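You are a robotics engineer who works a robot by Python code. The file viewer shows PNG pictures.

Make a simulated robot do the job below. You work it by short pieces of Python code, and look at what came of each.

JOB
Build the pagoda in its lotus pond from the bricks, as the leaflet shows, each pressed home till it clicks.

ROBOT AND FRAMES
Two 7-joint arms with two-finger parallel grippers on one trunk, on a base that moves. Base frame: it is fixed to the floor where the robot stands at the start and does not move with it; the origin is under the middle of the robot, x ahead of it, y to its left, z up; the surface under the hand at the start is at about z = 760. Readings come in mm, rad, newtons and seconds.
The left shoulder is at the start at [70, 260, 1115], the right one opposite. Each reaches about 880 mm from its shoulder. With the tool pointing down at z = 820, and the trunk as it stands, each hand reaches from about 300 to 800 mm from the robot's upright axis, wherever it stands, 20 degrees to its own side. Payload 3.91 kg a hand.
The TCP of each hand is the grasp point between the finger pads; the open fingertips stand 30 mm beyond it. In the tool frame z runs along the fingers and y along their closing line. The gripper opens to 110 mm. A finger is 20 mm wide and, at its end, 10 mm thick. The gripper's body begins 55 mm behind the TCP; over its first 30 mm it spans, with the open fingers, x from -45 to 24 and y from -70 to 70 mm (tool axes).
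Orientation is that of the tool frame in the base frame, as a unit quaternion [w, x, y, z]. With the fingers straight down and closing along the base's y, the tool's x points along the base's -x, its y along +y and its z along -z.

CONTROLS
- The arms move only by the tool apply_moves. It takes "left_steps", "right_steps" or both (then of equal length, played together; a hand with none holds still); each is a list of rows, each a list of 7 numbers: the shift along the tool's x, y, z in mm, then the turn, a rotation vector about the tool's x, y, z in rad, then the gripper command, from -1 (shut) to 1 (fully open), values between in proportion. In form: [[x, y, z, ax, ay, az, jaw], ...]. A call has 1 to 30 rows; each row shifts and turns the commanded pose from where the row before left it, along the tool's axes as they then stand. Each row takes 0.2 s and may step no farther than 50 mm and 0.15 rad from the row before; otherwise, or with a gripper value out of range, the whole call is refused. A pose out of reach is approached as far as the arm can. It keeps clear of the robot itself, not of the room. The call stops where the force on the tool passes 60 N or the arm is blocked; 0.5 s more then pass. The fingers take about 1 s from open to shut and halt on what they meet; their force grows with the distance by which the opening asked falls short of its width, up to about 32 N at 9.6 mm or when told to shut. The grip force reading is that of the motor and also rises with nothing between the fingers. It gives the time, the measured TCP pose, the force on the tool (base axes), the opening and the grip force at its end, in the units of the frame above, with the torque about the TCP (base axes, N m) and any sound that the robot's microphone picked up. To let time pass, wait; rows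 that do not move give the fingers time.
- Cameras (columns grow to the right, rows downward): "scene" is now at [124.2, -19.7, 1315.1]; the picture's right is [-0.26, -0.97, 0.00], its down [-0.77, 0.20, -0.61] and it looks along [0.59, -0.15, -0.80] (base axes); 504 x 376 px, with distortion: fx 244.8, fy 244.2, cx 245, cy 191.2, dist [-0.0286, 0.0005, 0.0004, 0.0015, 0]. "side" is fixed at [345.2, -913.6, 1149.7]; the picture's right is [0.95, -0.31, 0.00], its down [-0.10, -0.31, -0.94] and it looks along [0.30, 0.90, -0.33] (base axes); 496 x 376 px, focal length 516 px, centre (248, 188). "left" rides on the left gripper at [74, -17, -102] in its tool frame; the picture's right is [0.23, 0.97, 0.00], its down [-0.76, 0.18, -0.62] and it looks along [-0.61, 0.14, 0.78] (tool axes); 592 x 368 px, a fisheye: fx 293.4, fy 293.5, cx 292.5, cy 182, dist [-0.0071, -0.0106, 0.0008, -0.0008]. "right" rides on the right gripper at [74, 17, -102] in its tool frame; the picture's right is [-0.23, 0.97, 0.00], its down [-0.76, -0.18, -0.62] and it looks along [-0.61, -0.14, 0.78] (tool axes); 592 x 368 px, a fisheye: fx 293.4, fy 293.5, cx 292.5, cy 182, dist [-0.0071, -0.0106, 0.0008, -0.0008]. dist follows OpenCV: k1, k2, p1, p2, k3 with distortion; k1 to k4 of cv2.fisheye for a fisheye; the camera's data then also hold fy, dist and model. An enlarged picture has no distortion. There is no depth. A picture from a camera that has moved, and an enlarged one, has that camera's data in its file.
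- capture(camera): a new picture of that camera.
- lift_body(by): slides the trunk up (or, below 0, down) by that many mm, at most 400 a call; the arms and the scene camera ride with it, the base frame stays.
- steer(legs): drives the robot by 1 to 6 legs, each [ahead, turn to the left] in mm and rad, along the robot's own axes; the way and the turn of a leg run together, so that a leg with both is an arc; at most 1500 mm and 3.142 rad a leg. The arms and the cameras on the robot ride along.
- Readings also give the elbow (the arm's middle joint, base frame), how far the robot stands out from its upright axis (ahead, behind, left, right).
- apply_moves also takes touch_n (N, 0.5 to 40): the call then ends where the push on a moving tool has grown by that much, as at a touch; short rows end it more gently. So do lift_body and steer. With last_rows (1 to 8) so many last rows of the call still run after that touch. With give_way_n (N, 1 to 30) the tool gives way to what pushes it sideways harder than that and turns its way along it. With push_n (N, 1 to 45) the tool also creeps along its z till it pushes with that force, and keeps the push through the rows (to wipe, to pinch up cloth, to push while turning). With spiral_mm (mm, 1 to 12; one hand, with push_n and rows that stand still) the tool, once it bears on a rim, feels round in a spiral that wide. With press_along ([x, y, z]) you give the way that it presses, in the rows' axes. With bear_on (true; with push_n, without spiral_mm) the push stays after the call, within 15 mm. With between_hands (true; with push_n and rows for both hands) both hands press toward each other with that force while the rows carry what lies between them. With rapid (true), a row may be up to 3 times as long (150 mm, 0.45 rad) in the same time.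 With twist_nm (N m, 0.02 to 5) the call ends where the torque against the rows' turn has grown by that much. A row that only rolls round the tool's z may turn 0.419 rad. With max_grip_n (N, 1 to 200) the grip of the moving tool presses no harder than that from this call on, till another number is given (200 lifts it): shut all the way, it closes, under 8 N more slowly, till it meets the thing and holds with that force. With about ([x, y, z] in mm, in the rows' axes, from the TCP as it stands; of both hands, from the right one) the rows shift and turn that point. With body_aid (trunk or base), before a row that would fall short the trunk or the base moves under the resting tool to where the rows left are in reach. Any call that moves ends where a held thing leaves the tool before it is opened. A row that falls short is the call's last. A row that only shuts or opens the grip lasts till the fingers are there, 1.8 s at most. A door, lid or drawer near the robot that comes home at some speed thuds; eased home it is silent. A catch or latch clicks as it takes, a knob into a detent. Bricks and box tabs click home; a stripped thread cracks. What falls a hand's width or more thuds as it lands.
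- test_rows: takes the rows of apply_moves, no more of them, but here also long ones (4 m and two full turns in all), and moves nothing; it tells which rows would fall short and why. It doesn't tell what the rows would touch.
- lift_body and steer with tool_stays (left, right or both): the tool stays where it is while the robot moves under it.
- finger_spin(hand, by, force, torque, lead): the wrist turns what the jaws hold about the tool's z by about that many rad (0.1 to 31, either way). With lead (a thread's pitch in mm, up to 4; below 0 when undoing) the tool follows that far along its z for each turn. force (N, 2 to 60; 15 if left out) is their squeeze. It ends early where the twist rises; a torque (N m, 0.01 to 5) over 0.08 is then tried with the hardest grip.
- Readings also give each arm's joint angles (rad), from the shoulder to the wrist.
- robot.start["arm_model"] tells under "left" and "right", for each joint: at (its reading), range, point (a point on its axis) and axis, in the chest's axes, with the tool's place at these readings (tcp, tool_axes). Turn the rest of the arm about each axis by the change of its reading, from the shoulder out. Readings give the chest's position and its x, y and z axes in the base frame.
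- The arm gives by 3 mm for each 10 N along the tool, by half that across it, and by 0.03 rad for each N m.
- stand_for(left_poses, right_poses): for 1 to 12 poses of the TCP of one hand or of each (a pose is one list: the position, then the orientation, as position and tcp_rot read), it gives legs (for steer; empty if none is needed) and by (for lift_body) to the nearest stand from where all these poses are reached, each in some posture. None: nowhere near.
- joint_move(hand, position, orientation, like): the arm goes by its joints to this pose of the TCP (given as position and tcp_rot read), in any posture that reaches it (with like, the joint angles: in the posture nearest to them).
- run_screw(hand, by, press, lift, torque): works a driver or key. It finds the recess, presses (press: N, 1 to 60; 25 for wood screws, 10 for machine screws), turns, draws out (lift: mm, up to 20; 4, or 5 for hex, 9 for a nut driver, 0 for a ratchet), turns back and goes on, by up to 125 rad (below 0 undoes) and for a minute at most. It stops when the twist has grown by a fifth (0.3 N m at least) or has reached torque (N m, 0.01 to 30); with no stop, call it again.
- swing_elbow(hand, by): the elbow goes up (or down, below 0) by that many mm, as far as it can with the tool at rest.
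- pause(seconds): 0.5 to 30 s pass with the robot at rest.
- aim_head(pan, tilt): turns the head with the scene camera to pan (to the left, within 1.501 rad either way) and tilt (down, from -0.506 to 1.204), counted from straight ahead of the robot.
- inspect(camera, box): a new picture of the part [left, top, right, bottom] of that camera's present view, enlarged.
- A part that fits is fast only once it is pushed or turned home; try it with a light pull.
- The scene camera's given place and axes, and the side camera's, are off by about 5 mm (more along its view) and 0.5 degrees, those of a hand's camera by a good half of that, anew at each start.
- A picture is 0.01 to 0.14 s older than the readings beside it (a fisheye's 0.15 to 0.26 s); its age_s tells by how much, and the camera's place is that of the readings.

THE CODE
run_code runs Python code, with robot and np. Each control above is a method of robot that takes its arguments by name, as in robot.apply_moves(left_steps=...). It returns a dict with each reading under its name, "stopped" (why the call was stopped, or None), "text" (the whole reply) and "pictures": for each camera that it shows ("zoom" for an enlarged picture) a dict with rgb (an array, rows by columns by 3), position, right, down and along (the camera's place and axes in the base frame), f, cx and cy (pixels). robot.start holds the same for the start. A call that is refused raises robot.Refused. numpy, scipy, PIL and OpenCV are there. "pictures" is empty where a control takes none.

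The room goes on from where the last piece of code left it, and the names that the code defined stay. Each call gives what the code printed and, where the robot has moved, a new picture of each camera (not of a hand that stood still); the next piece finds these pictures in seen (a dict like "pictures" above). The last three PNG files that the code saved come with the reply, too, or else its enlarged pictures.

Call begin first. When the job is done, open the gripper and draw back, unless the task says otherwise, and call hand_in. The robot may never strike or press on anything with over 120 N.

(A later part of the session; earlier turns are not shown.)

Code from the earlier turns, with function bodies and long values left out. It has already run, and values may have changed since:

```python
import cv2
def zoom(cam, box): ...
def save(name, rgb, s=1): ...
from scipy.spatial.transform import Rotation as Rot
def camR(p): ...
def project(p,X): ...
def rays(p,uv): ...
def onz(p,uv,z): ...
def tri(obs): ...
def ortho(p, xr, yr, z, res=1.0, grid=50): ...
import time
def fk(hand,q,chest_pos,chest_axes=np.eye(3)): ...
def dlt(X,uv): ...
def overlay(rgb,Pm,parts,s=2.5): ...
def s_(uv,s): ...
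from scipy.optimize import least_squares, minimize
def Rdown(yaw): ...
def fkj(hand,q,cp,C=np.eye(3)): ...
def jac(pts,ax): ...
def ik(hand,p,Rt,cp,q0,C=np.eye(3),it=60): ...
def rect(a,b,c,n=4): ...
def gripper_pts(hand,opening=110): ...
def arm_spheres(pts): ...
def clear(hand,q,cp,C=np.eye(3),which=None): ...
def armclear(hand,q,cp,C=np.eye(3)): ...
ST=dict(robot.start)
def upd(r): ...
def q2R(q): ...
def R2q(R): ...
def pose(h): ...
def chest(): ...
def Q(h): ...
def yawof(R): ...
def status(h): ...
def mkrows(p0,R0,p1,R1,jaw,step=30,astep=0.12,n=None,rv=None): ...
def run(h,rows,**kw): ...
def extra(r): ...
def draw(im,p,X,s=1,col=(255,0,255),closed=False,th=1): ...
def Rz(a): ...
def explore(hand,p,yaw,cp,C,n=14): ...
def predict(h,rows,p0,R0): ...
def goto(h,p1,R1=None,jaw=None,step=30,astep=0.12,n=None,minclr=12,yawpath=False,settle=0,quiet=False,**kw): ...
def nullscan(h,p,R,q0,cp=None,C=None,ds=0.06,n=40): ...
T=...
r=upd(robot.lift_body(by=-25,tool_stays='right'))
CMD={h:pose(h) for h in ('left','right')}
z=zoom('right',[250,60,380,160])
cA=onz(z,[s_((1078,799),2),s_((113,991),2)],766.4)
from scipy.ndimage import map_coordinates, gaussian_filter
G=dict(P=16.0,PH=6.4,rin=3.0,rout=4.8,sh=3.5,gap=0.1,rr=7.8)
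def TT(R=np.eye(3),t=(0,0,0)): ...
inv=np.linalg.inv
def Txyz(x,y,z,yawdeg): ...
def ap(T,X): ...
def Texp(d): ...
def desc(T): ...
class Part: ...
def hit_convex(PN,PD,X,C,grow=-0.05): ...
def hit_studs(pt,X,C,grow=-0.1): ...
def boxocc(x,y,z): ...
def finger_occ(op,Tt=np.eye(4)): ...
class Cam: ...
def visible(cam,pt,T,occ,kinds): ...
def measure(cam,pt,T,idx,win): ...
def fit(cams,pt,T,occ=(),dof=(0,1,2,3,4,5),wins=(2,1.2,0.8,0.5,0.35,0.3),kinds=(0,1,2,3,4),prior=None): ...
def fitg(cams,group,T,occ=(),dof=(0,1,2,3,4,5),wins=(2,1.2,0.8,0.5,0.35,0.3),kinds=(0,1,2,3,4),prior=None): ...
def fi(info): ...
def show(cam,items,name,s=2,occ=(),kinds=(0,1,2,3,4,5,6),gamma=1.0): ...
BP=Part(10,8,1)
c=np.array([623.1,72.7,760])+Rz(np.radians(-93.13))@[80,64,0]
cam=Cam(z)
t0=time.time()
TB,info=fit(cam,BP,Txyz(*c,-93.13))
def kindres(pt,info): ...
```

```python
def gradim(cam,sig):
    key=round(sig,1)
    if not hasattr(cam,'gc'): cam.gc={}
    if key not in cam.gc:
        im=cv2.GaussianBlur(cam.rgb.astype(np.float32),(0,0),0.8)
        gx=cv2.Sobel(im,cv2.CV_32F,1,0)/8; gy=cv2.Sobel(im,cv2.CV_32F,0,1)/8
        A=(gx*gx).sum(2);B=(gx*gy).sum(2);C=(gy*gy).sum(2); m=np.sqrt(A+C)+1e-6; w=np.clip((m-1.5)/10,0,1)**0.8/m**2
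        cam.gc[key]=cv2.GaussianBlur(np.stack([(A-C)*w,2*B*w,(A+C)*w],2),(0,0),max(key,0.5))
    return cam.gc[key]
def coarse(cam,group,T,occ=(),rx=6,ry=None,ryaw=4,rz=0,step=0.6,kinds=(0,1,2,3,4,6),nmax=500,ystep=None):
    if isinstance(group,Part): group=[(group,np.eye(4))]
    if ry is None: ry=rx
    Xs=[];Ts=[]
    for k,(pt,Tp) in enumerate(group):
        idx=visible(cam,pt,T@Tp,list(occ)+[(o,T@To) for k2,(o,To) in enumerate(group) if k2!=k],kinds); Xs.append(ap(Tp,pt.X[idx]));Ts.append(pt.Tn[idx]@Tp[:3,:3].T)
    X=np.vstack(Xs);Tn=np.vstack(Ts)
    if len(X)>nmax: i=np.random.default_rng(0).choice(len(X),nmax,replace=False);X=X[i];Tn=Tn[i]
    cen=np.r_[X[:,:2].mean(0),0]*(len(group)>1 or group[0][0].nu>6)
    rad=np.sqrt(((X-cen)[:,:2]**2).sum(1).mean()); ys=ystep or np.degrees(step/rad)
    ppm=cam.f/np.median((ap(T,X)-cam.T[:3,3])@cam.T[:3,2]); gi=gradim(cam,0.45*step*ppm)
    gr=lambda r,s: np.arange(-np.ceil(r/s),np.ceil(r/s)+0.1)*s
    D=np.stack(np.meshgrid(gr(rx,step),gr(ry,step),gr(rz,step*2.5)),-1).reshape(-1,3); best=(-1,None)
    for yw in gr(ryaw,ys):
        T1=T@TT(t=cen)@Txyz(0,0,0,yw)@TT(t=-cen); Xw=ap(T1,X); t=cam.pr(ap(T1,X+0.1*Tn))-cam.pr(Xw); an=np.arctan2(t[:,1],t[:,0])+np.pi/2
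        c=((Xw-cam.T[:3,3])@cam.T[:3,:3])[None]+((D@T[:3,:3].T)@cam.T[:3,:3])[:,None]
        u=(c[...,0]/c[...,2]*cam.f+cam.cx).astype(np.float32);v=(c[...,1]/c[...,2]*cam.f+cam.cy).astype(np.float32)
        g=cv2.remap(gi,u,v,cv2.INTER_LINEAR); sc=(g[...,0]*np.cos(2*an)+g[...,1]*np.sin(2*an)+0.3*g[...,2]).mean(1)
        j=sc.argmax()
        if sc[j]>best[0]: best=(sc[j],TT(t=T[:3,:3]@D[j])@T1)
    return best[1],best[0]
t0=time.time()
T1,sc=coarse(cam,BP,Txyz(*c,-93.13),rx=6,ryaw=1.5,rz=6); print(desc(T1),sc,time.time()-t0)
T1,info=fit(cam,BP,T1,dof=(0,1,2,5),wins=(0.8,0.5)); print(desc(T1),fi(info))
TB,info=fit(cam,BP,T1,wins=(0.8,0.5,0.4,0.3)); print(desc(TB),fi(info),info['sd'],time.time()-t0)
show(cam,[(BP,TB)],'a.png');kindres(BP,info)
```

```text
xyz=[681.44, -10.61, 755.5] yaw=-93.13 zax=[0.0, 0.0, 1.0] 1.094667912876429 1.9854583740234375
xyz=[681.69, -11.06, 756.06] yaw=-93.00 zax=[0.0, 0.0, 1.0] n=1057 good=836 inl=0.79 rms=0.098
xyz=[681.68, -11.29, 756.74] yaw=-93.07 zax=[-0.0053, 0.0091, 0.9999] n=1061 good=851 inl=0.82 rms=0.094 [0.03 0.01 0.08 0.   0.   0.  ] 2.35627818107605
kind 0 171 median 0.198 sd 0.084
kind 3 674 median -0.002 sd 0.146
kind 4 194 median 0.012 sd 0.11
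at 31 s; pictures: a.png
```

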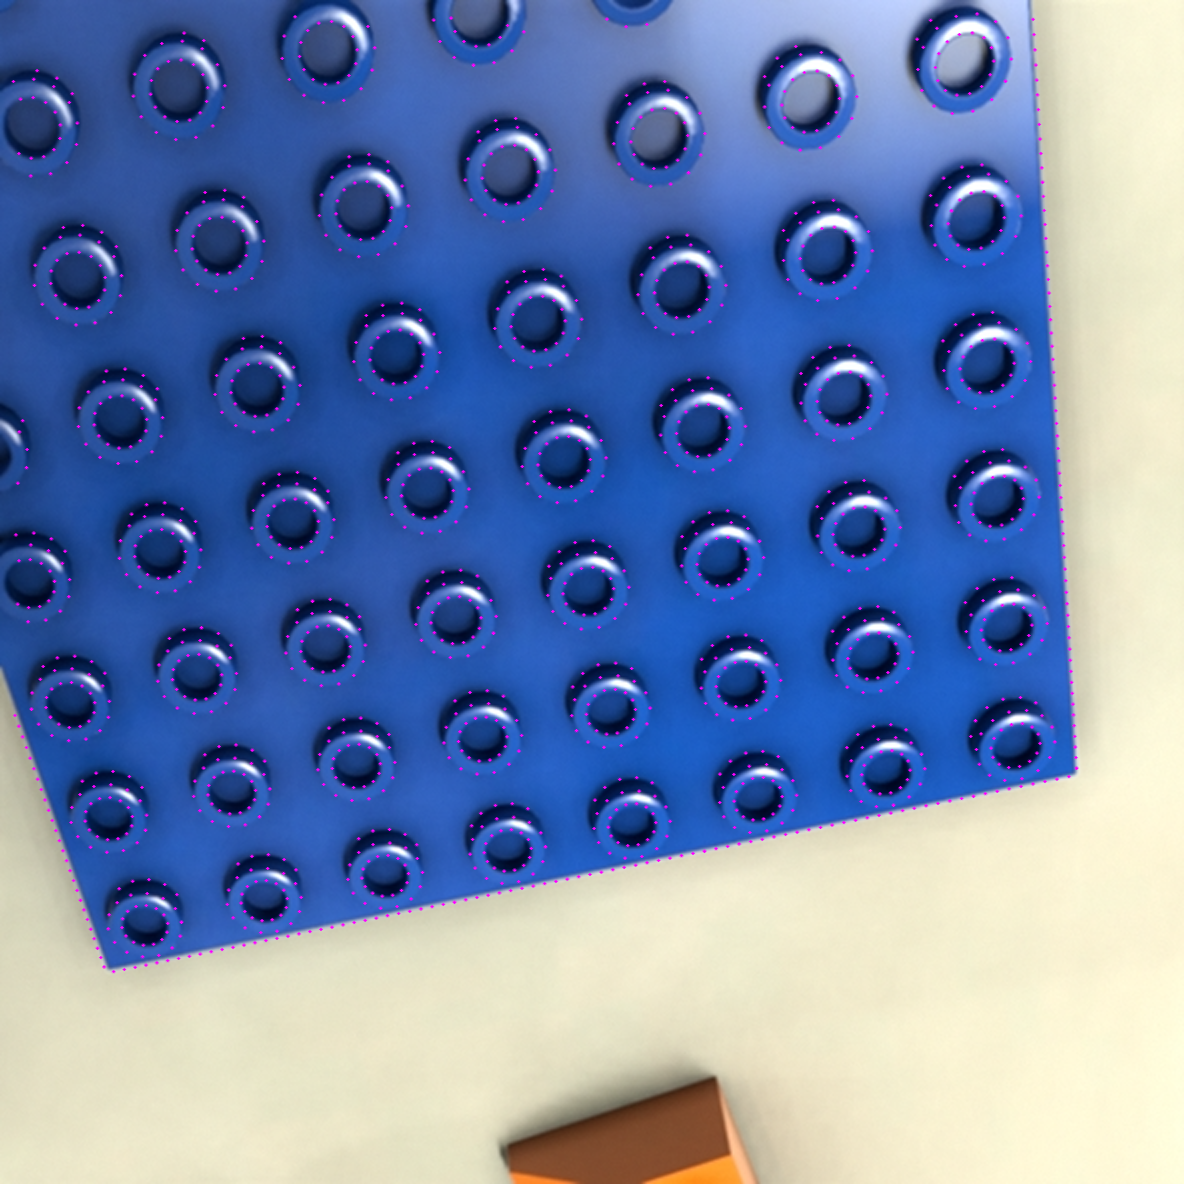

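```python
def viewpose(X,yaw,h,R=None):
    R=Rdown(np.radians(yaw)) if R is None else R
    return np.array(X,float)-R@np.array([-0.56*(h-30),-0.129*(h-30),h]),R
def Tmeas(h): p,R=pose(h); return TT(R,p)
def Tcmd(h): p,R=CMD[h]; return TT(R,p)
def zoomr(cam,box):
    r=upd(robot.inspect(camera=cam,box=[float(b) for b in box])); return r['pictures']['zoom']
CAL=[]
def calview(yaw,h,X=(682,-11,766),tilt=(0,0)):
    R=Rdown(np.radians(yaw))@Rot.from_rotvec([tilt[0],tilt[1],0]).as_matrix()
    p,R=viewpose(X,yaw,h,R); goto('right',p,R,settle=3)
    z=zoomr('right',[225,70,365,210]); CAL.append(dict(z=z,meas=Tmeas('right'),cmd=Tcmd('right'),q=Q('right'),chest=chest()))
for yaw,h in [(87,170),(87,120),(87,80),(50,110),(130,110)]:
    calview(yaw,h); status('right')
print(ST['last'].keys())
```

```text
['left_mean force: [-0.21, -0.08, 0.03]', 'right_mean force: [-0.41, -0.45, 0.02]']
right t=32.7 p=[658.8 -86.7 936.8] yaw=87.08 zax=[-0.0015, -0.0042, -1.0] open=109.9 grip=0.1 F=[-0.5, 0.4, 1.0] stop=None
   q=[ 1.66  0.58 -2.08  2.07 -1.13 -0.15  1.97] chest=[ 166.7  -75.5 1291.6] clr={'leaf': (96, 61), 'wall': (52, 133)}
['left_mean force: [0.02, 0.21, 0.04]', 'right_mean force: [0.24, -0.13, -0.32]']
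right t=34.1 p=[668.1 -59.8 887.1] yaw=87.08 zax=[-0.0015, -0.0042, -1.0] open=109.9 grip=0.2 F=[-1.4, 0.0, 1.1] stop=None
   q=[ 1.55  0.5  -2.09  1.9  -1.07 -0.18  1.89] chest=[ 166.7  -75.4 1291.6] clr={'leaf': (90, 78), 'stand': (151, 74), 'wall': (55, 127)}
['left_mean force: [0.13, -0.22, -0.39]', 'right_mean force: [0.19, 0.32, -0.49]']
right t=35.1 p=[673.3 -38.3 847.9] yaw=87.08 zax=[-0.0015, -0.0042, -1.0] open=109.9 grip=0.0 F=[0.2, 0.1, 0.1] stop=None
   q=[ 1.46  0.42 -2.11  1.74 -1.01 -0.19  1.82] chest=[ 165.7  -75.4 1297. ] clr={'stand': (142, 65), 'wall': (63, 122)}
['left_mean force: [-0.28, -0.04, -0.16]', 'right_mean force: [-0.28, -0.29, 0.15]']
right t=37.0 p=[644.6 -38.9 877.2] yaw=49.90 zax=[-0.0008, 0.0018, -1.0] open=109.9 grip=0.0 F=[0.5, 0.6, 0.4] stop=None
   q=[ 1.46  0.45 -2.    1.89 -1.14 -0.24  2.59] chest=[ 165.9  -75.1 1296.9] clr={'leaf': (63, 16), 'stand': (125, 54), 'wall': (61, 139)}
['left_mean force: [-0.04, -0.33, -0.16]', 'right_mean force: [0.35, 0.2, -0.08]']
right t=40.1 p=[703.5 -52.  875.2] yaw=129.84 zax=[-0.0035, -0.0028, -1.0] open=109.9 grip=0.0 F=[1.0, -0.2, 0.5] stop=None
   q=[ 1.57  0.46 -2.19  1.75 -0.96 -0.1   1.04] chest=[ 165.9  -75.2 1296.9] clr={'wall': (57, 83)}
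dict_keys(['stopped', 'text', '3.93 times; it has an f, cx and cy of its own', 'pictures'])
at 40 s; pictures: scene, right, side, 060_zoom.png, 062_zoom.png, 064_zoom.png
```

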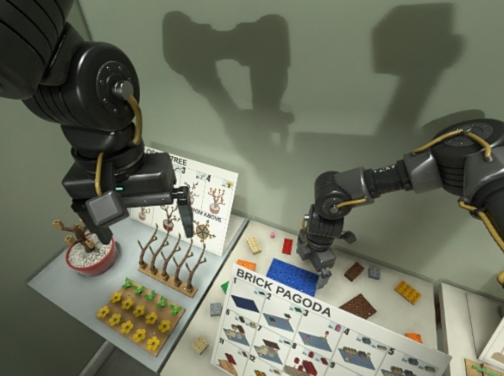

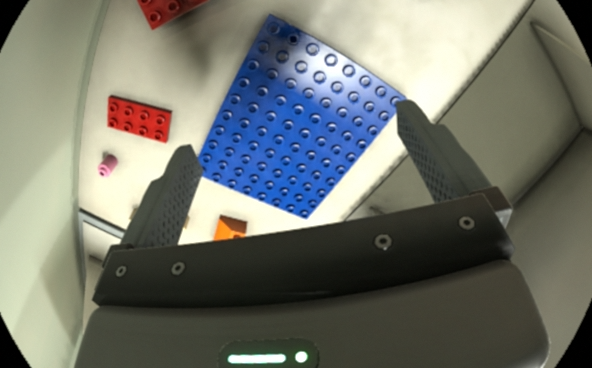

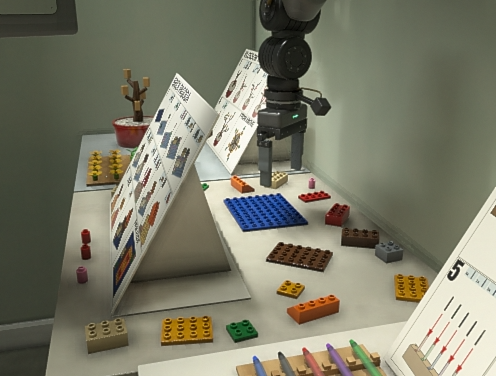

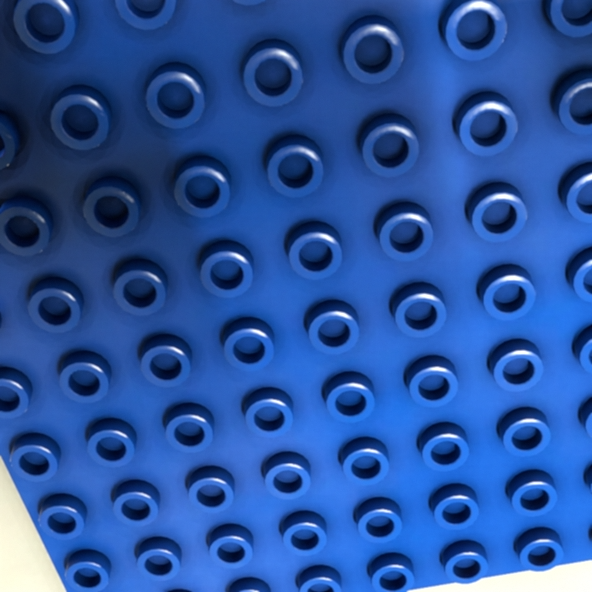

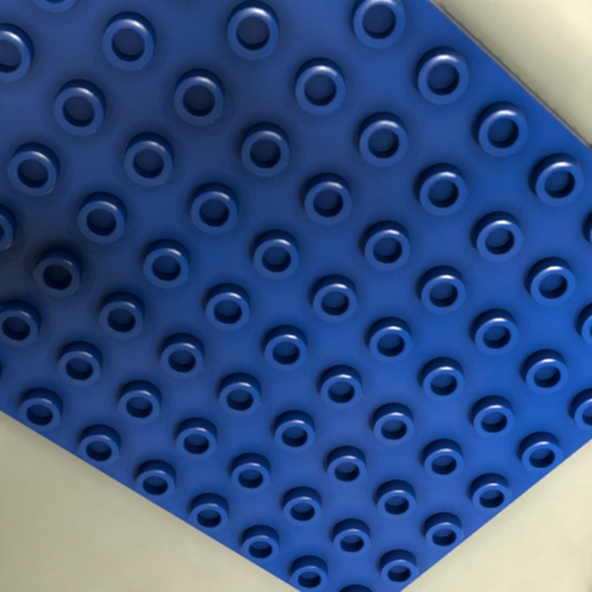

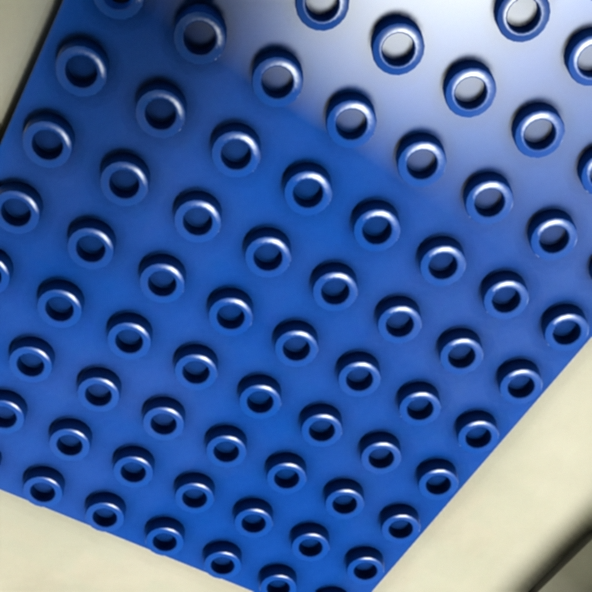

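```python
def extra(r):
    keys=set(robot.start.keys())
    return [l for l in r['text'].split('\n') if l.split(':')[0] not in keys and 'mean force' not in l and 'joints allow' not in l and 'mean torque' not in l]
def zoomr(cam,box): return robot.inspect(camera=cam,box=[float(b) for b in box])['pictures']['zoom']
def blank():
    save('none.png',np.zeros((4,4,3),np.uint8))
for yaw,h,tilt in [(177,90,(0,0)),(177,70,(0,0.2)),(222,110,(0,0)),(267,150,(0,0)),(267,80,(0,0)),(267,110,(0,0.25)),(222,75,(0.15,0)),(177,110,(-0.15,0.2)),(130,80,(0,0.25)),(87,110,(0,0.25)),(87,100,(0,0))]:
    calview(yaw,h,tilt=tilt)
status('right')
for c in CAL:
    cam=Cam(c['z']); T1,sc=coarse(cam,BP,Txyz(681.7,-11,757,-93.1),rx=7,ryaw=0.6,rz=4)
    T1,info=fit(cam,BP,T1,dof=(0,1,2,5),wins=(0.8,0.5)); T1,info=fit(cam,BP,T1,wins=(0.8,0.5,0.4,0.3))
    c['CB']=inv(cam.T)@T1; c['cam']=cam
    print(round(yawof(c['cmd'][:3,:3])),desc(T1),fi(info))
blank()
```

```text
right t=60.3 p=[669.2 -48.8 865.5] yaw=86.92 zax=[0.0, 0.0, -1.0] open=109.9 grip=0.0 F=[-0.2, -0.8, -0.2] stop=None
   q=[ 1.49  0.48 -2.07  1.84 -1.06 -0.2   1.86] chest=[ 165.8  -74.9 1291.4] clr={'stand': (145, 67), 'wall': (58, 127)}
87 xyz=[682.02, -11.54, 756.08] yaw=-92.90 zax=[-0.0026, 0.0034, 1.0] n=1715 good=1312 inl=0.78 rms=0.092
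87 xyz=[682.25, -10.55, 757.52] yaw=-92.99 zax=[-0.0027, 0.0043, 1.0] n=1433 good=1124 inl=0.81 rms=0.092
87 xyz=[682.96, -10.02, 757.18] yaw=-93.05 zax=[-0.0021, 0.005, 1.0] n=992 good=899 inl=0.95 rms=0.101
50 xyz=[682.18, -9.34, 757.16] yaw=-93.13 zax=[0.001, 0.0037, 1.0] n=1253 good=1122 inl=0.90 rms=0.087
130 xyz=[681.34, -9.31, 756.83] yaw=-93.22 zax=[-0.0105, 0.0005, 0.9999] n=1239 good=898 inl=0.76 rms=0.100
177 xyz=[681.41, -10.58, 757.71] yaw=-93.08 zax=[-0.0067, -0.0022, 1.0] n=1051 good=812 inl=0.82 rms=0.109
177 xyz=[680.93, -12.9, 757.64] yaw=-93.09 zax=[-0.0082, -0.0019, 1.0] n=728 good=611 inl=0.90 rms=0.097
-138 xyz=[681.76, -11.03, 757.03] yaw=-92.96 zax=[-0.0071, -0.002, 1.0] n=1244 good=930 inl=0.78 rms=0.104
-93 xyz=[681.88, -10.49, 755.31] yaw=-92.84 zax=[0.0012, -0.0032, 1.0] n=1639 good=1288 inl=0.81 rms=0.085
-93 xyz=[680.7, -13.03, 757.59] yaw=-93.04 zax=[0.0026, -0.0052, 1.0] n=988 good=894 inl=0.96 rms=0.087
-93 xyz=[681.96, -12.63, 756.49] yaw=-92.96 zax=[-0.0021, -0.0065, 1.0] n=1086 good=921 inl=0.88 rms=0.071
-138 xyz=[681.06, -12.21, 758.4] yaw=-93.00 zax=[-0.0004, -0.004, 1.0] n=928 good=711 inl=0.84 rms=0.086
178 xyz=[682.11, -10.82, 756.62] yaw=-92.97 zax=[-0.0139, -0.002, 0.9999] n=1078 good=944 inl=0.91 rms=0.092
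130 xyz=[681.75, -9.74, 758.29] yaw=-92.93 zax=[-0.0089, 0.0034, 1.0] n=772 good=637 inl=0.89 rms=0.084
87 xyz=[682.36, -9.84, 757.83] yaw=-92.85 zax=[-0.0038, 0.0043, 1.0] n=1095 good=956 inl=0.90 rms=0.077
87 xyz=[682.58, -10.68, 757.28] yaw=-93.06 zax=[-0.0021, 0.0057, 1.0] n=1238 good=1081 inl=0.90 rms=0.099
at 60 s; pictures: scene, right, side
```

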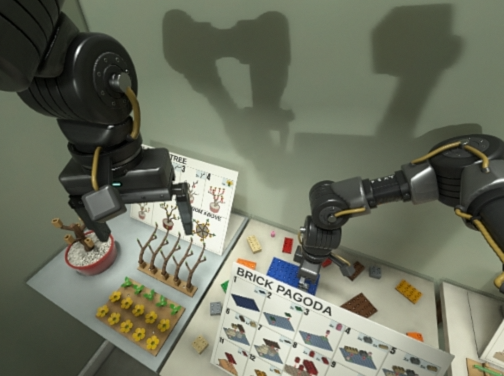

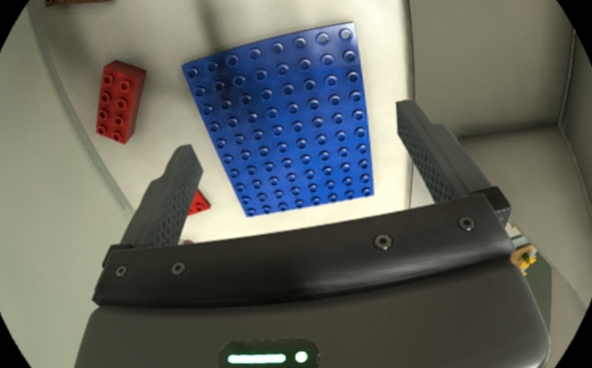

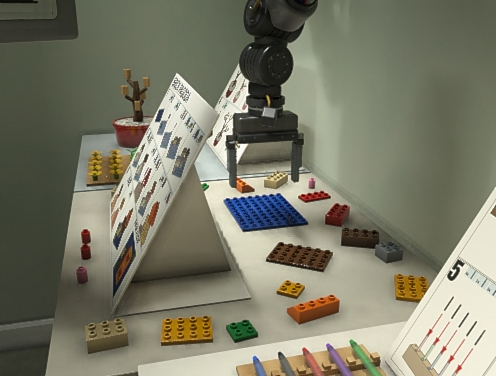

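```python
def refine_geom(views,mk,keys,its=3,kinds=(0,1,2,3,4)):
    # views: list of dict(cam,T,occ)
    for it in range(its):
        pt=mk(); D=[]
        for k in keys:
            G[k]+=1e-3; p2=mk(); G[k]-=1e-3; D.append((p2.X-pt.X)/1e-3)
        A=np.zeros((len(keys),)*2);b=np.zeros(len(keys));rs=[]
        for v in views:
            cam=v['cam'];occ=v.get('occ',()); dof=v.get('dof',(0,1,2,3,4,5)); v['T'],_=fit(cam,pt,v['T'],occ,dof,wins=(0.5,0.35),kinds=kinds); T=v['T']
            idx=visible(cam,pt,T,occ,kinds); q,n,wt,ppm=measure(cam,pt,T,idx,0.45)
            f=lambda T,X:((cam.pr(ap(T,X))-q)*n).sum(1)/ppm
            r0=f(T,pt.X[idx]); Jg=np.array([(f(T,pt.X[idx]+0.01*d[idx])-r0)/0.01 for d in D]).T
            Jp=np.array([(f(T@Texp(np.eye(6)[d]*1e-4),pt.X[idx])-r0)/1e-4 for d in dof]).T
            w=np.sqrt(wt/(1+(r0/0.2)**2)); Jg*=w[:,None];Jp*=w[:,None]
            Jg-=Jp@np.linalg.lstsq(Jp,Jg,rcond=None)[0]; A+=Jg.T@Jg;b-=Jg.T@(w*r0); rs.append(r0[wt>0.3])
        dx=np.linalg.solve(A+1e-3*np.eye(len(keys)),b)
        for k,d in zip(keys,dx): G[k]+=float(d)
        print({k:round(G[k],3) for k in keys},np.median(np.abs(np.concatenate(rs))).round(4))
views=[dict(cam=c['cam'],T=c['cam'].T@c['CB'],occ=finger_occ(110,c['meas'])) for c in CAL]
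refine_geom(views,lambda:Part(10,8,1),['gap','rin','rout','sh','PH'],4)
BP=Part(10,8,1)
for v,c in zip(views,CAL):
    T1,info=fit(v['cam'],BP,v['T'],v['occ'],wins=(0.4,0.3,0.25)); c['CB']=inv(v['cam'].T)@T1
kindres(BP,info)
Es=[inv(c['meas'])@c['cam'].T for c in CAL]
E0=TT(Rot.from_matrix([e[:3,:3] for e in Es]).mean().as_matrix(),np.mean([e[:3,3] for e in Es],0)); print(E0.round(4).tolist())
def he(key):
    def res(x):
        E=E0@Texp(x[:6]); B=Txyz(*x[6:10])@Texp([0,0,0,x[11],x[12],0]); o=[]
        for c in CAL:
            CB=c['CB'].copy(); CB[:3,3]*=x[10]
            D=inv(c[key])@B@inv(CB)@inv(E); o.append(np.r_[c[key][:3,:3]@D[:3,3],cv2.Rodrigues(D[:3,:3])[0].ravel()*300])
        return np.concatenate(o)
    s=least_squares(res,np.r_[np.zeros(6),682,-11,757,-93,1,0,0],x_scale=[1,1,1,.01,.01,.01,1,1,1,1,.01,.01,.01]); 
    print(key,s.x.round(4).tolist()); r=s.fun.reshape(-1,6); print(r.std(0)); return s.x,r
xm,rm=he('meas'); xc,rc=he('cmd'); print(np.hstack([rm,rc]))
```

```text
{'gap': 0.275, 'rin': 2.986, 'rout': 4.694, 'sh': 3.942, 'PH': 6.523} 0.0842
{'gap': 0.317, 'rin': 2.976, 'rout': 4.672, 'sh': 4.056, 'PH': 6.608} 0.0574
{'gap': 0.327, 'rin': 2.971, 'rout': 4.671, 'sh': 4.078, 'PH': 6.629} 0.0513
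{'gap': 0.33, 'rin': 2.97, 'rout': 4.671, 'sh': 4.081, 'PH': 6.645} 0.0496
kind 0 72 median 0.034 sd 0.037
kind 3 839 median 0.05 sd 0.063
kind 4 293 median 0.004 sd 0.068
[[-0.2273, -0.7617, -0.6068, 73.2569], [0.9738, -0.1776, -0.1418, 16.9917], [0.0002, -0.6231, 0.7821, -101.4498], [0.0, 0.0, 0.0, 1.0]]
meas [-1.1216, -2.4272, 0.144, -0.0036, 0.005, -0.0018, 682.348, -11.4624, 755.2304, -92.7499, 1.001, 0.0007, -0.0]
[0.57 0.48 0.58 0.28 0.51 0.44]
cmd [0.5054, -1.6551, 0.6314, -0.0028, -0.0024, 0.0084, 683.0875, -11.4374, 755.6415, -93.4498, 0.9969, 0.0012, 0.0005]
[0.59 0.58 0.41 0.55 0.8  0.69]
[[ 0.64 -0.37  0.21 -0.1  -0.16 -0.04 -0.05  1.1   0.19 -0.1   0.76 -0.59]
 [-0.09  0.55 -0.32 -0.05 -0.07  0.04  0.94  1.1   0.19 -0.05  0.85 -0.51]
 [ 0.47  0.15 -0.93 -0.09  0.1  -0.15  0.63 -0.03  0.55 -0.1   1.02 -0.71]
 [-0.26 -0.12 -0.12  0.47  0.01 -0.95 -0.43 -0.69  0.51  0.2  -0.66 -0.56]
 [-0.64 -0.19  1.32  0.   -0.03 -0.95  0.94 -0.49 -0.02 -0.86 -0.3  -0.25]
 [-0.81  0.51  0.02  0.12  0.22 -0.29  0.28 -0.73 -0.01 -0.06  1.38  0.67]
 [-0.43 -0.12  0.58  0.54  0.4   0.41 -0.42 -0.27 -0.5  -0.73 -0.14  1.32]
 [-0.36 -0.11  0.61  0.11  0.84  0.58 -0.75  0.37  0.11  0.59  0.3  -0.02]
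 [ 0.73  0.27 -0.85  0.09  0.02  0.34  0.69 -0.38 -0.29 -0.22  0.41  0.63]
 [-0.37 -0.48  0.41  0.21  0.84 -0.25 -0.72  0.38  0.33 -0.53  0.82  0.04]
 [-0.07  0.54 -0.17 -0.43 -1.1   0.05 -0.34  0.56  0.5  -0.6  -1.65  0.4 ]
 [ 0.85  0.4  -0.64 -0.4  -0.53  0.3   0.17 -0.23 -0.3   0.71 -0.46 -0.99]
 [-0.49 -0.4  -0.29  0.24 -0.62  0.44  0.44 -0.56 -0.15  1.37 -0.5   0.47]
 [ 1.19 -0.44 -0.27 -0.39 -0.27  0.43 -0.25  0.07 -0.96  0.27 -0.88 -1.08]
 [-0.27  0.86 -0.14 -0.16  0.67  0.11 -0.12  0.37  0.3  -0.12 -0.25  0.95]
 [-0.1  -1.05  0.57 -0.18 -0.32 -0.06 -1.01 -0.58 -0.44  0.22 -0.68  0.23]]
at 60 s; pictures: none, as the robot has not moved
```

```python
E={'right':E0@Texp(xm[:6])}
G['PH']=6.4; BP=Part(10,8,1)
TB=Txyz(682.35,-11.46,755.45,-92.75)
def jawof(op): return float(np.clip(op/55-1,-1,1))
def hcam(h,box,Tt=None):
    z=zoomr(h,box); return Cam(z,(Tmeas(h) if Tt is None else Tt)@E[h])
goto('right',(682,-112,830),87.25,jaw=jawof(36),settle=3)
goto('right',(682,-112,795),settle=3); status('right')
cam=hcam('right',[235,80,355,200])
T1,sc=coarse(cam,BP,TB,finger_occ(36,Tmeas('right')),rx=3,ryaw=0.6,rz=2); T1,info=fit(cam,BP,T1,finger_occ(36,Tmeas('right')),wins=(0.6,0.4,0.3)); print(desc(T1),fi(info))
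im=show(cam,[(BP,T1)],None,occ=finger_occ(36,Tmeas('right')))
def drawc(im,cam,X,s=2,col=(0,255,0),closed=True):
    uv=(cam.pr(X)+0.5)*s-0.5; cv2.polylines(im,[np.round(uv*16).astype(np.int32)],closed,col,1,cv2.LINE_AA,4)
op=ST['right_opening']
for sg in (-1,1):
    drawc(im,cam,ap(Tmeas('right'),[(10,sg*op/2,0),(10,sg*op/2,30),(-10,sg*op/2,30),(-10,sg*op/2,0)]))
    drawc(im,cam,ap(Tmeas('right'),[(10,sg*op/2,30),(10,sg*(op/2+10),30),(10,sg*(op/2+10),5)]),closed=False)
save('a.png',im)
```

```text
right t=62.7 p=[ 681.4 -111.7  795.6] yaw=87.08 zax=[-0.0028, 0.0001, -1.0] open=35.7 grip=0.0 F=[0.5, -0.1, -0.1] stop=None
   q=[ 1.36  0.59 -2.14  1.75 -0.92 -0.28  1.64] chest=[ 165.2  -75.1 1289. ] clr={'stand': (135, 60), 'wall': (63, 112)}
xyz=[684.34, -12.06, 753.57] yaw=-94.05 zax=[-0.0203, 0.0434, 0.9989] n=125 good=104 inl=0.88 rms=0.070
at 63 s; pictures: scene, right, side, a.png
```

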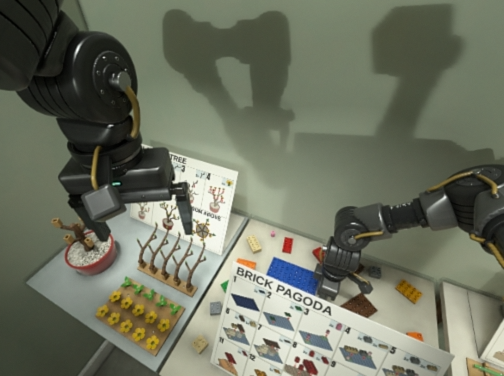

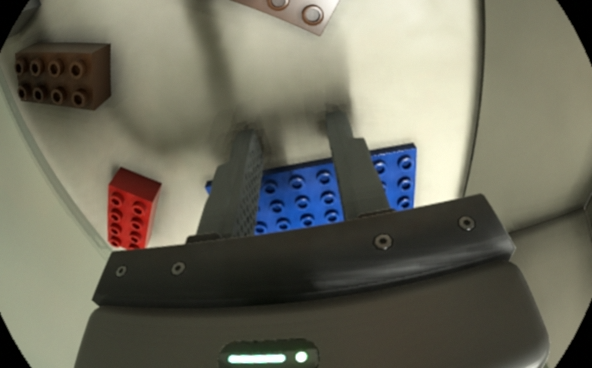

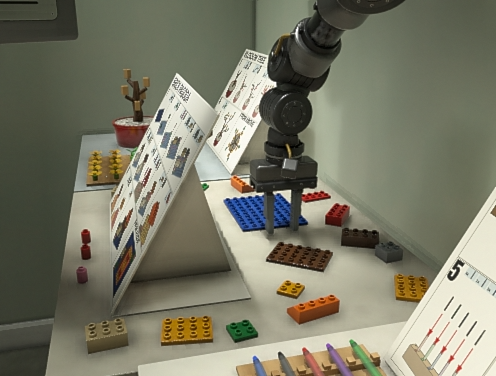

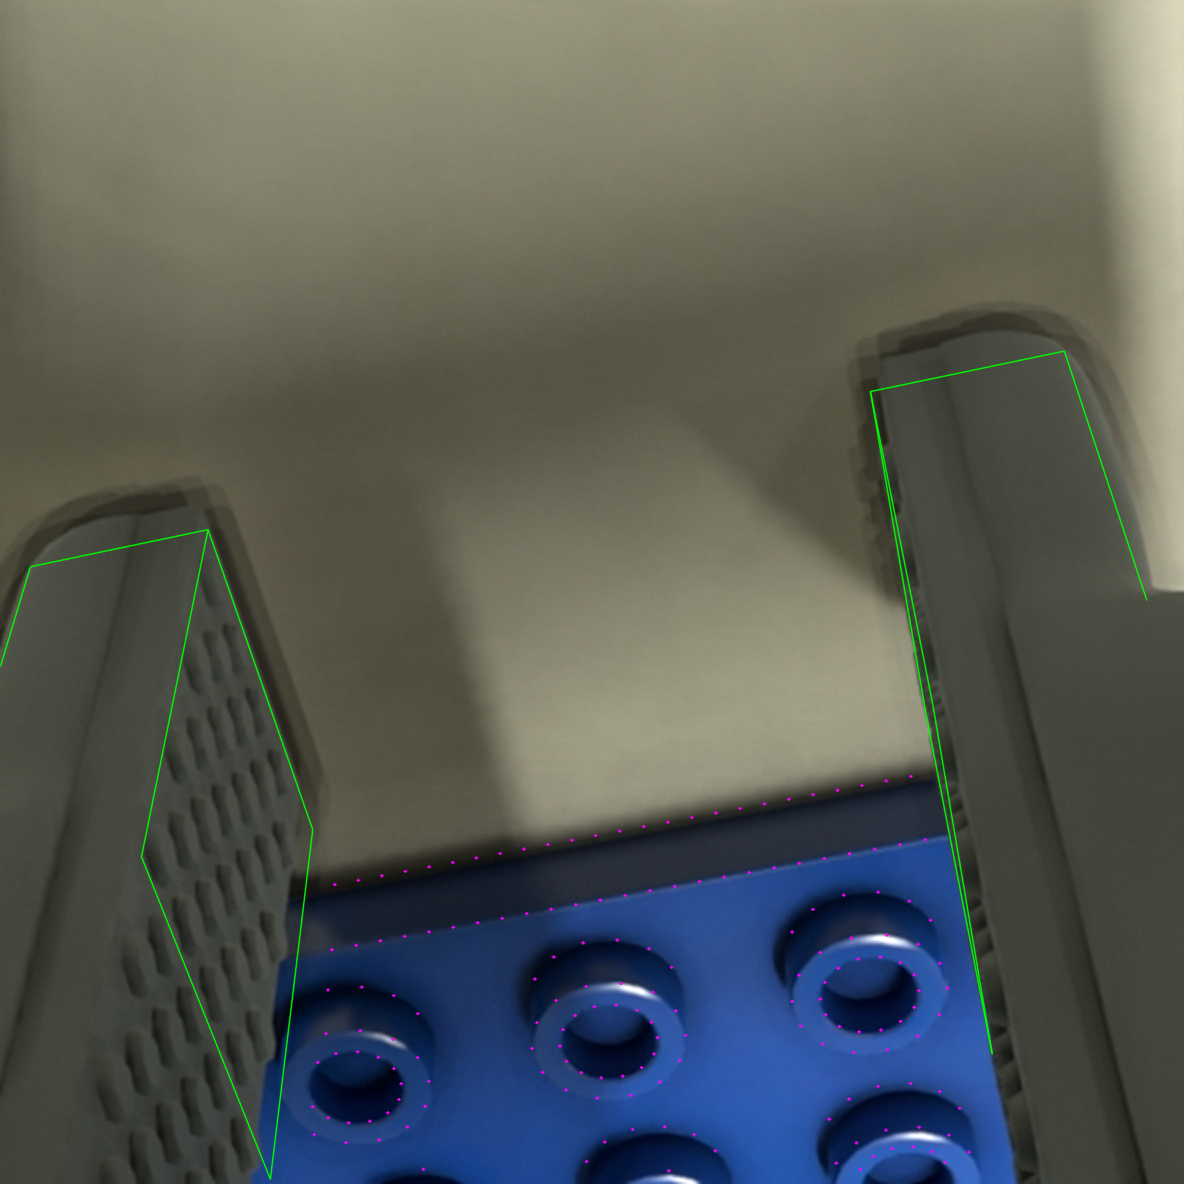

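```python
def meanF(h): 
    return np.array(ST['last'].get(h+'_mean force',ST[h+'_ft_force']))
for zz in [793,792,791,790.5,790,789.5,789,788.5,788,787.5,787,786.5,786,785.5,785]:
    goto('right',(682,-112,zz),settle=4); F=meanF('right'); print(zz,pose('right')[0],F,ST['right_ft_torque'])
    if F[2]>4: break
print(ST['last']['text'])
camT=hcam('right',[210,80,420,230]); TtT=Tmeas('right')
save('a.png',camT.rgb,2)
```

```text
793 [ 679.6 -111.9  793.2] [ 0.21 -0.02  0.02] [-0.02, 0.0, 0.01]
792 [ 680.6 -113.5  791.5] [ 0.24  0.37 -0.22] [-0.01, 0.01, 0.0]
791 [ 680.9 -112.8  790. ] [ 0.31  0.11 -0.34] [-0.01, 0.02, 0.01]
790.5 [ 681.  -112.8  790.1] [ 0.1  -0.03  0.38] [0.01, -0.03, 0.01]
790 [ 681.  -112.8  790.1] [0.14 0.13 0.06] [0.03, 0.01, 0.0]
789.5 [ 681.2 -112.6  790.4] [-0.01 -0.11  1.2 ] [-0.02, -0.04, -0.04]
789 [ 681.2 -112.6  790.4] [ 0.02 -0.31  1.44] [0.0, -0.06, -0.02]
788.5 [ 681.2 -112.6  790.4] [-0.64 -0.31  3.05] [-0.03, -0.09, 0.02]
788 [ 681.1 -112.6  790.4] [1.65 0.23 5.88] [-0.04, -0.04, -0.01]
t: 72.6
left_position: [440.4, 196.9, 1243.0]
left_tcp_rot: [-0.001, -0.237, 0.971, 0.0]
left_ft_force: [-0.6, 0.4, -0.1]
left_mean force: [-0.13, -0.17, 0.01]
left_ft_torque: [0.0, 0.0, 0.01]
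left_opening: 110.0
left_grasp_force: 0.2
left_joint angles: [2.168, 0.349, -1.461, 2.213, -1.459, 0.635, -2.78]
left_elbow: [328.9, 418.2, 1496.1]
right_position: [681.1, -112.6, 790.4]
right_tcp_rot: [0.0, -0.689, 0.725, 0.0]
right_ft_force: [1.6, -0.6, 5.2]
right_mean force: [1.65, 0.23, 5.88]
right_ft_torque: [-0.04, -0.04, -0.01]
right_opening: 35.7
right_grasp_force: 0.2
right_joint angles: [1.347, 0.59, -2.14, 1.735, -0.906, -0.29, 1.628]
right_elbow: [716.6, -292.6, 1198.7]
right joints allow a turn about the tool's z of: [1.396, -4.712]
trunk travel left (down, up): [-800.0, 140.0]
robot x, y, heading: [165.8, -75.3, 0.483]
stands out: [521.0, 284.0, 427.0, 530.0]
chest position: [165.0, -75.2, 1289.0]
chest axes: [[0.8868, 0.4622, 0.0001], [-0.4622, 0.8868, -0.0001], [-0.0002, 0.0001, 1.0]]
head pan, tilt: [-0.098, 0.75]
at 73 s; pictures: scene, right, side, a.png
```

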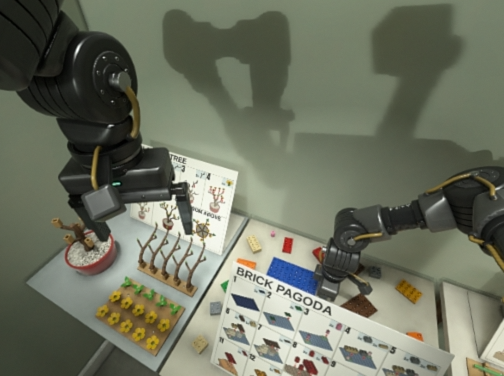

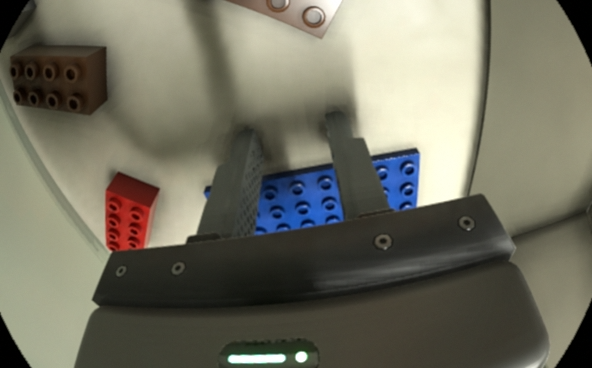

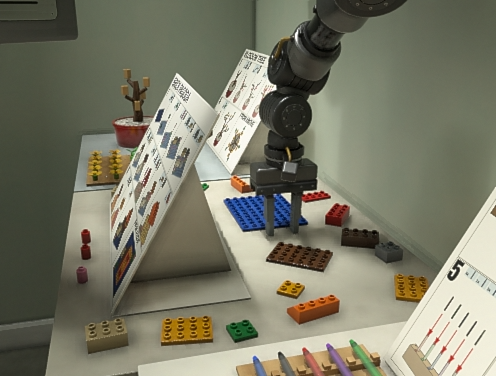

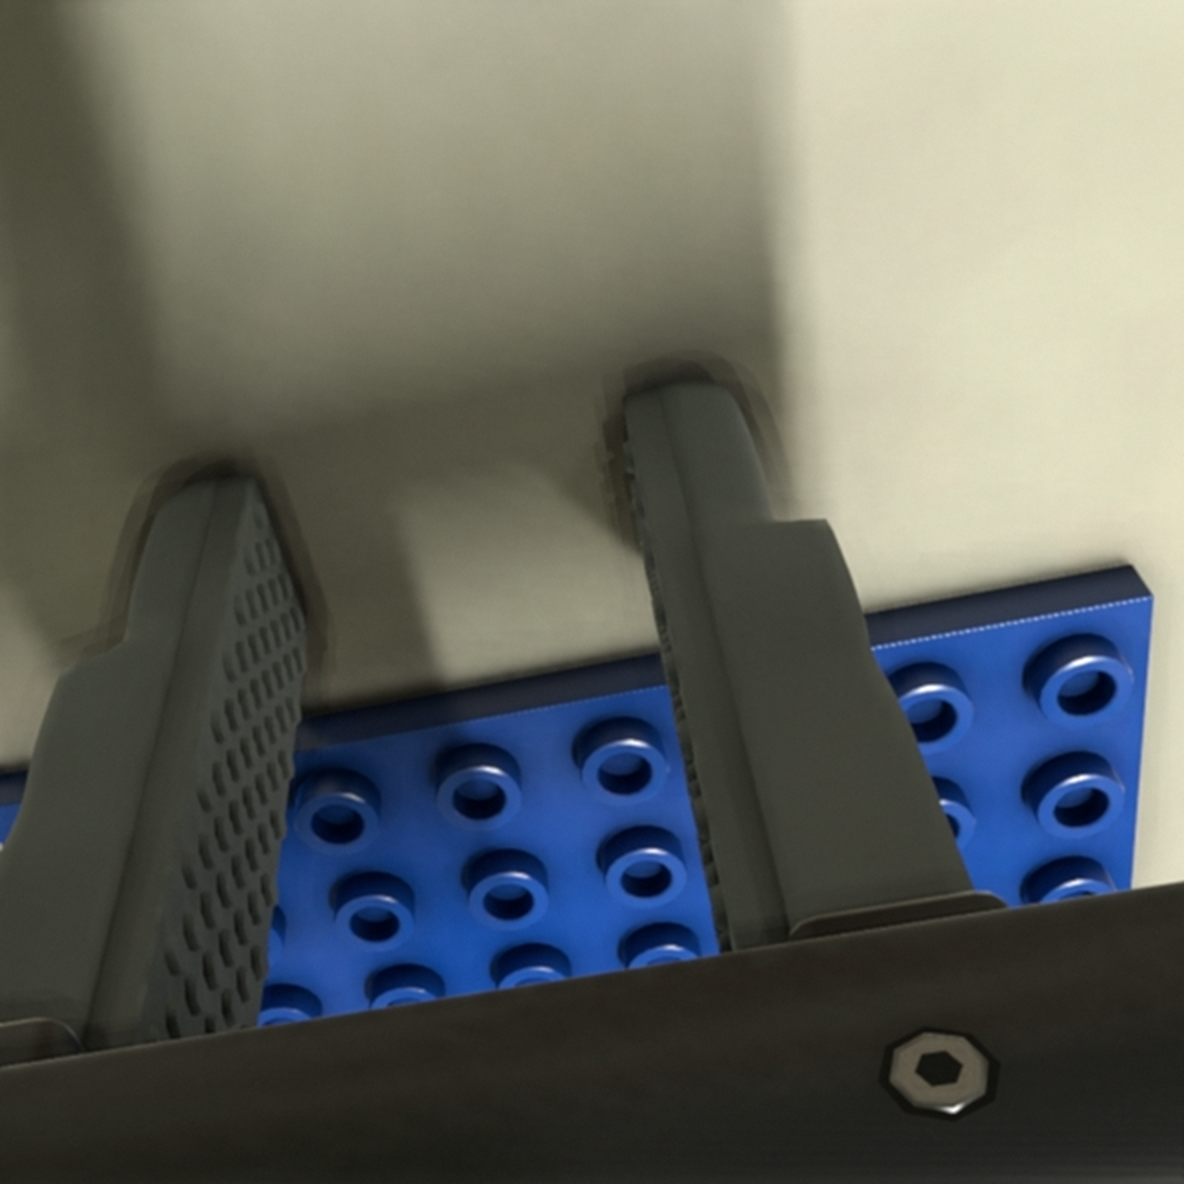

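```python
goto('right',(682,-112,850),settle=2)
def finger_occ(op,Tt=np.eye(4)):
    L=[]
    for sg in (-1,1):
        L.append((boxocc((-10,10),sorted((sg*op/2,sg*(op/2+10))),(0,30)),Tt)); L.append((boxocc((-11,11),sorted((sg*op/2,sg*(op/2+16))),(-60,3)),Tt)); L.append((boxocc((-13,13),sorted((sg*op/2,sg*(op/2+18))),(-60,-44)),Tt))
    L.append((boxocc((-45,24),(-70,70),(-85,-55)),Tt)); return L
for v,c in zip(views,CAL):
    T1,info=fit(v['cam'],BP,v['T'],v['occ'],wins=(0.4,0.3,0.25),kinds=(0,3,4)); c['CB']=inv(v['cam'].T)@T1
def he2(key):
    def res(x):
        Ex=E0@Texp(x[:6]); B=Txyz(x[6],x[7],760,x[8]); o=[]
        for c in CAL:
            D=inv(c[key])@B@inv(c['CB'])@inv(Ex); o.append(np.r_[c[key][:3,:3]@D[:3,3],cv2.Rodrigues(D[:3,:3])[0].ravel()*300])
        return np.concatenate(o)
    s=least_squares(res,np.r_[np.zeros(6),682,-11,-93],x_scale=[1,1,1,.01,.01,.01,1,1,1]); 
    print(key,s.x.round(4).tolist(),(E0@Texp(s.x[:6]))[:3,3]); r=s.fun.reshape(-1,6); print(r.std(0)); return s.x,r
xm,rm=he2('meas'); xc,rc=he2('cmd')
E['right']=E0@Texp(xm[:6]); TB=Txyz(xm[6],xm[7],760,xm[8])
camT.T=TtT@E['right']; occ=finger_occ(35.7,TtT)
T1,sc=coarse(camT,BP,TB,occ,rx=3,ryaw=0.6,rz=2); T1,info=fit(camT,BP,T1,occ,dof=(0,1,2,5),wins=(0.6,0.4,0.3)); print(desc(T1),fi(info))
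print('tool in baseplate frame',desc(inv(T1)@TtT))
T2,info=fit(camT,BP,T1,occ,wins=(0.4,0.3)); print(desc(T2),fi(info)); print('tool in baseplate frame',desc(inv(T2)@TtT))
im=show(camT,[(BP,T1)],None,occ=occ); op=35.7
for sg in (-1,1):
    drawc(im,camT,ap(TtT,[(10,sg*op/2,-40),(10,sg*op/2,30),(-10,sg*op/2,30),(-10,sg*op/2,-40)]))
    drawc(im,camT,ap(TtT,[(10,sg*op/2,30),(10,sg*(op/2+10),30),(10,sg*(op/2+10),2),(10,sg*(op/2+15),2)]),closed=False)
save('a.png',im)
```

```text
meas [-1.2917, 0.0708, -3.2964, -0.0038, 0.0056, -0.0024, 682.2381, -11.4412, -92.7043] [  75.5    16.19 -104.07]
[0.65 0.66 0.57 0.33 0.52 0.43]
cmd [0.3034, 0.779, -3.468, -0.003, -0.0015, 0.008, 682.9362, -11.4736, -93.4002] [  74.7    17.64 -104.65]
[0.63 0.72 0.44 0.6  0.84 0.69]
xyz=[682.42, -11.68, 760.0] yaw=-92.86 zax=[0.0, 0.0, 1.0] n=261 good=251 inl=1.00 rms=0.084
tool in baseplate frame xyz=[100.86, 3.71, 30.4] yaw=-0.06 zax=[0.0, 0.0, -1.0]
xyz=[682.43, -11.63, 760.26] yaw=-92.87 zax=[-0.0005, -0.0042, 1.0] n=261 good=251 inl=1.00 rms=0.081
tool in baseplate frame xyz=[100.79, 3.73, 30.56] yaw=-0.05 zax=[0.0042, -0.0003, -1.0]
at 74 s; pictures: scene, right, side, a.png
```

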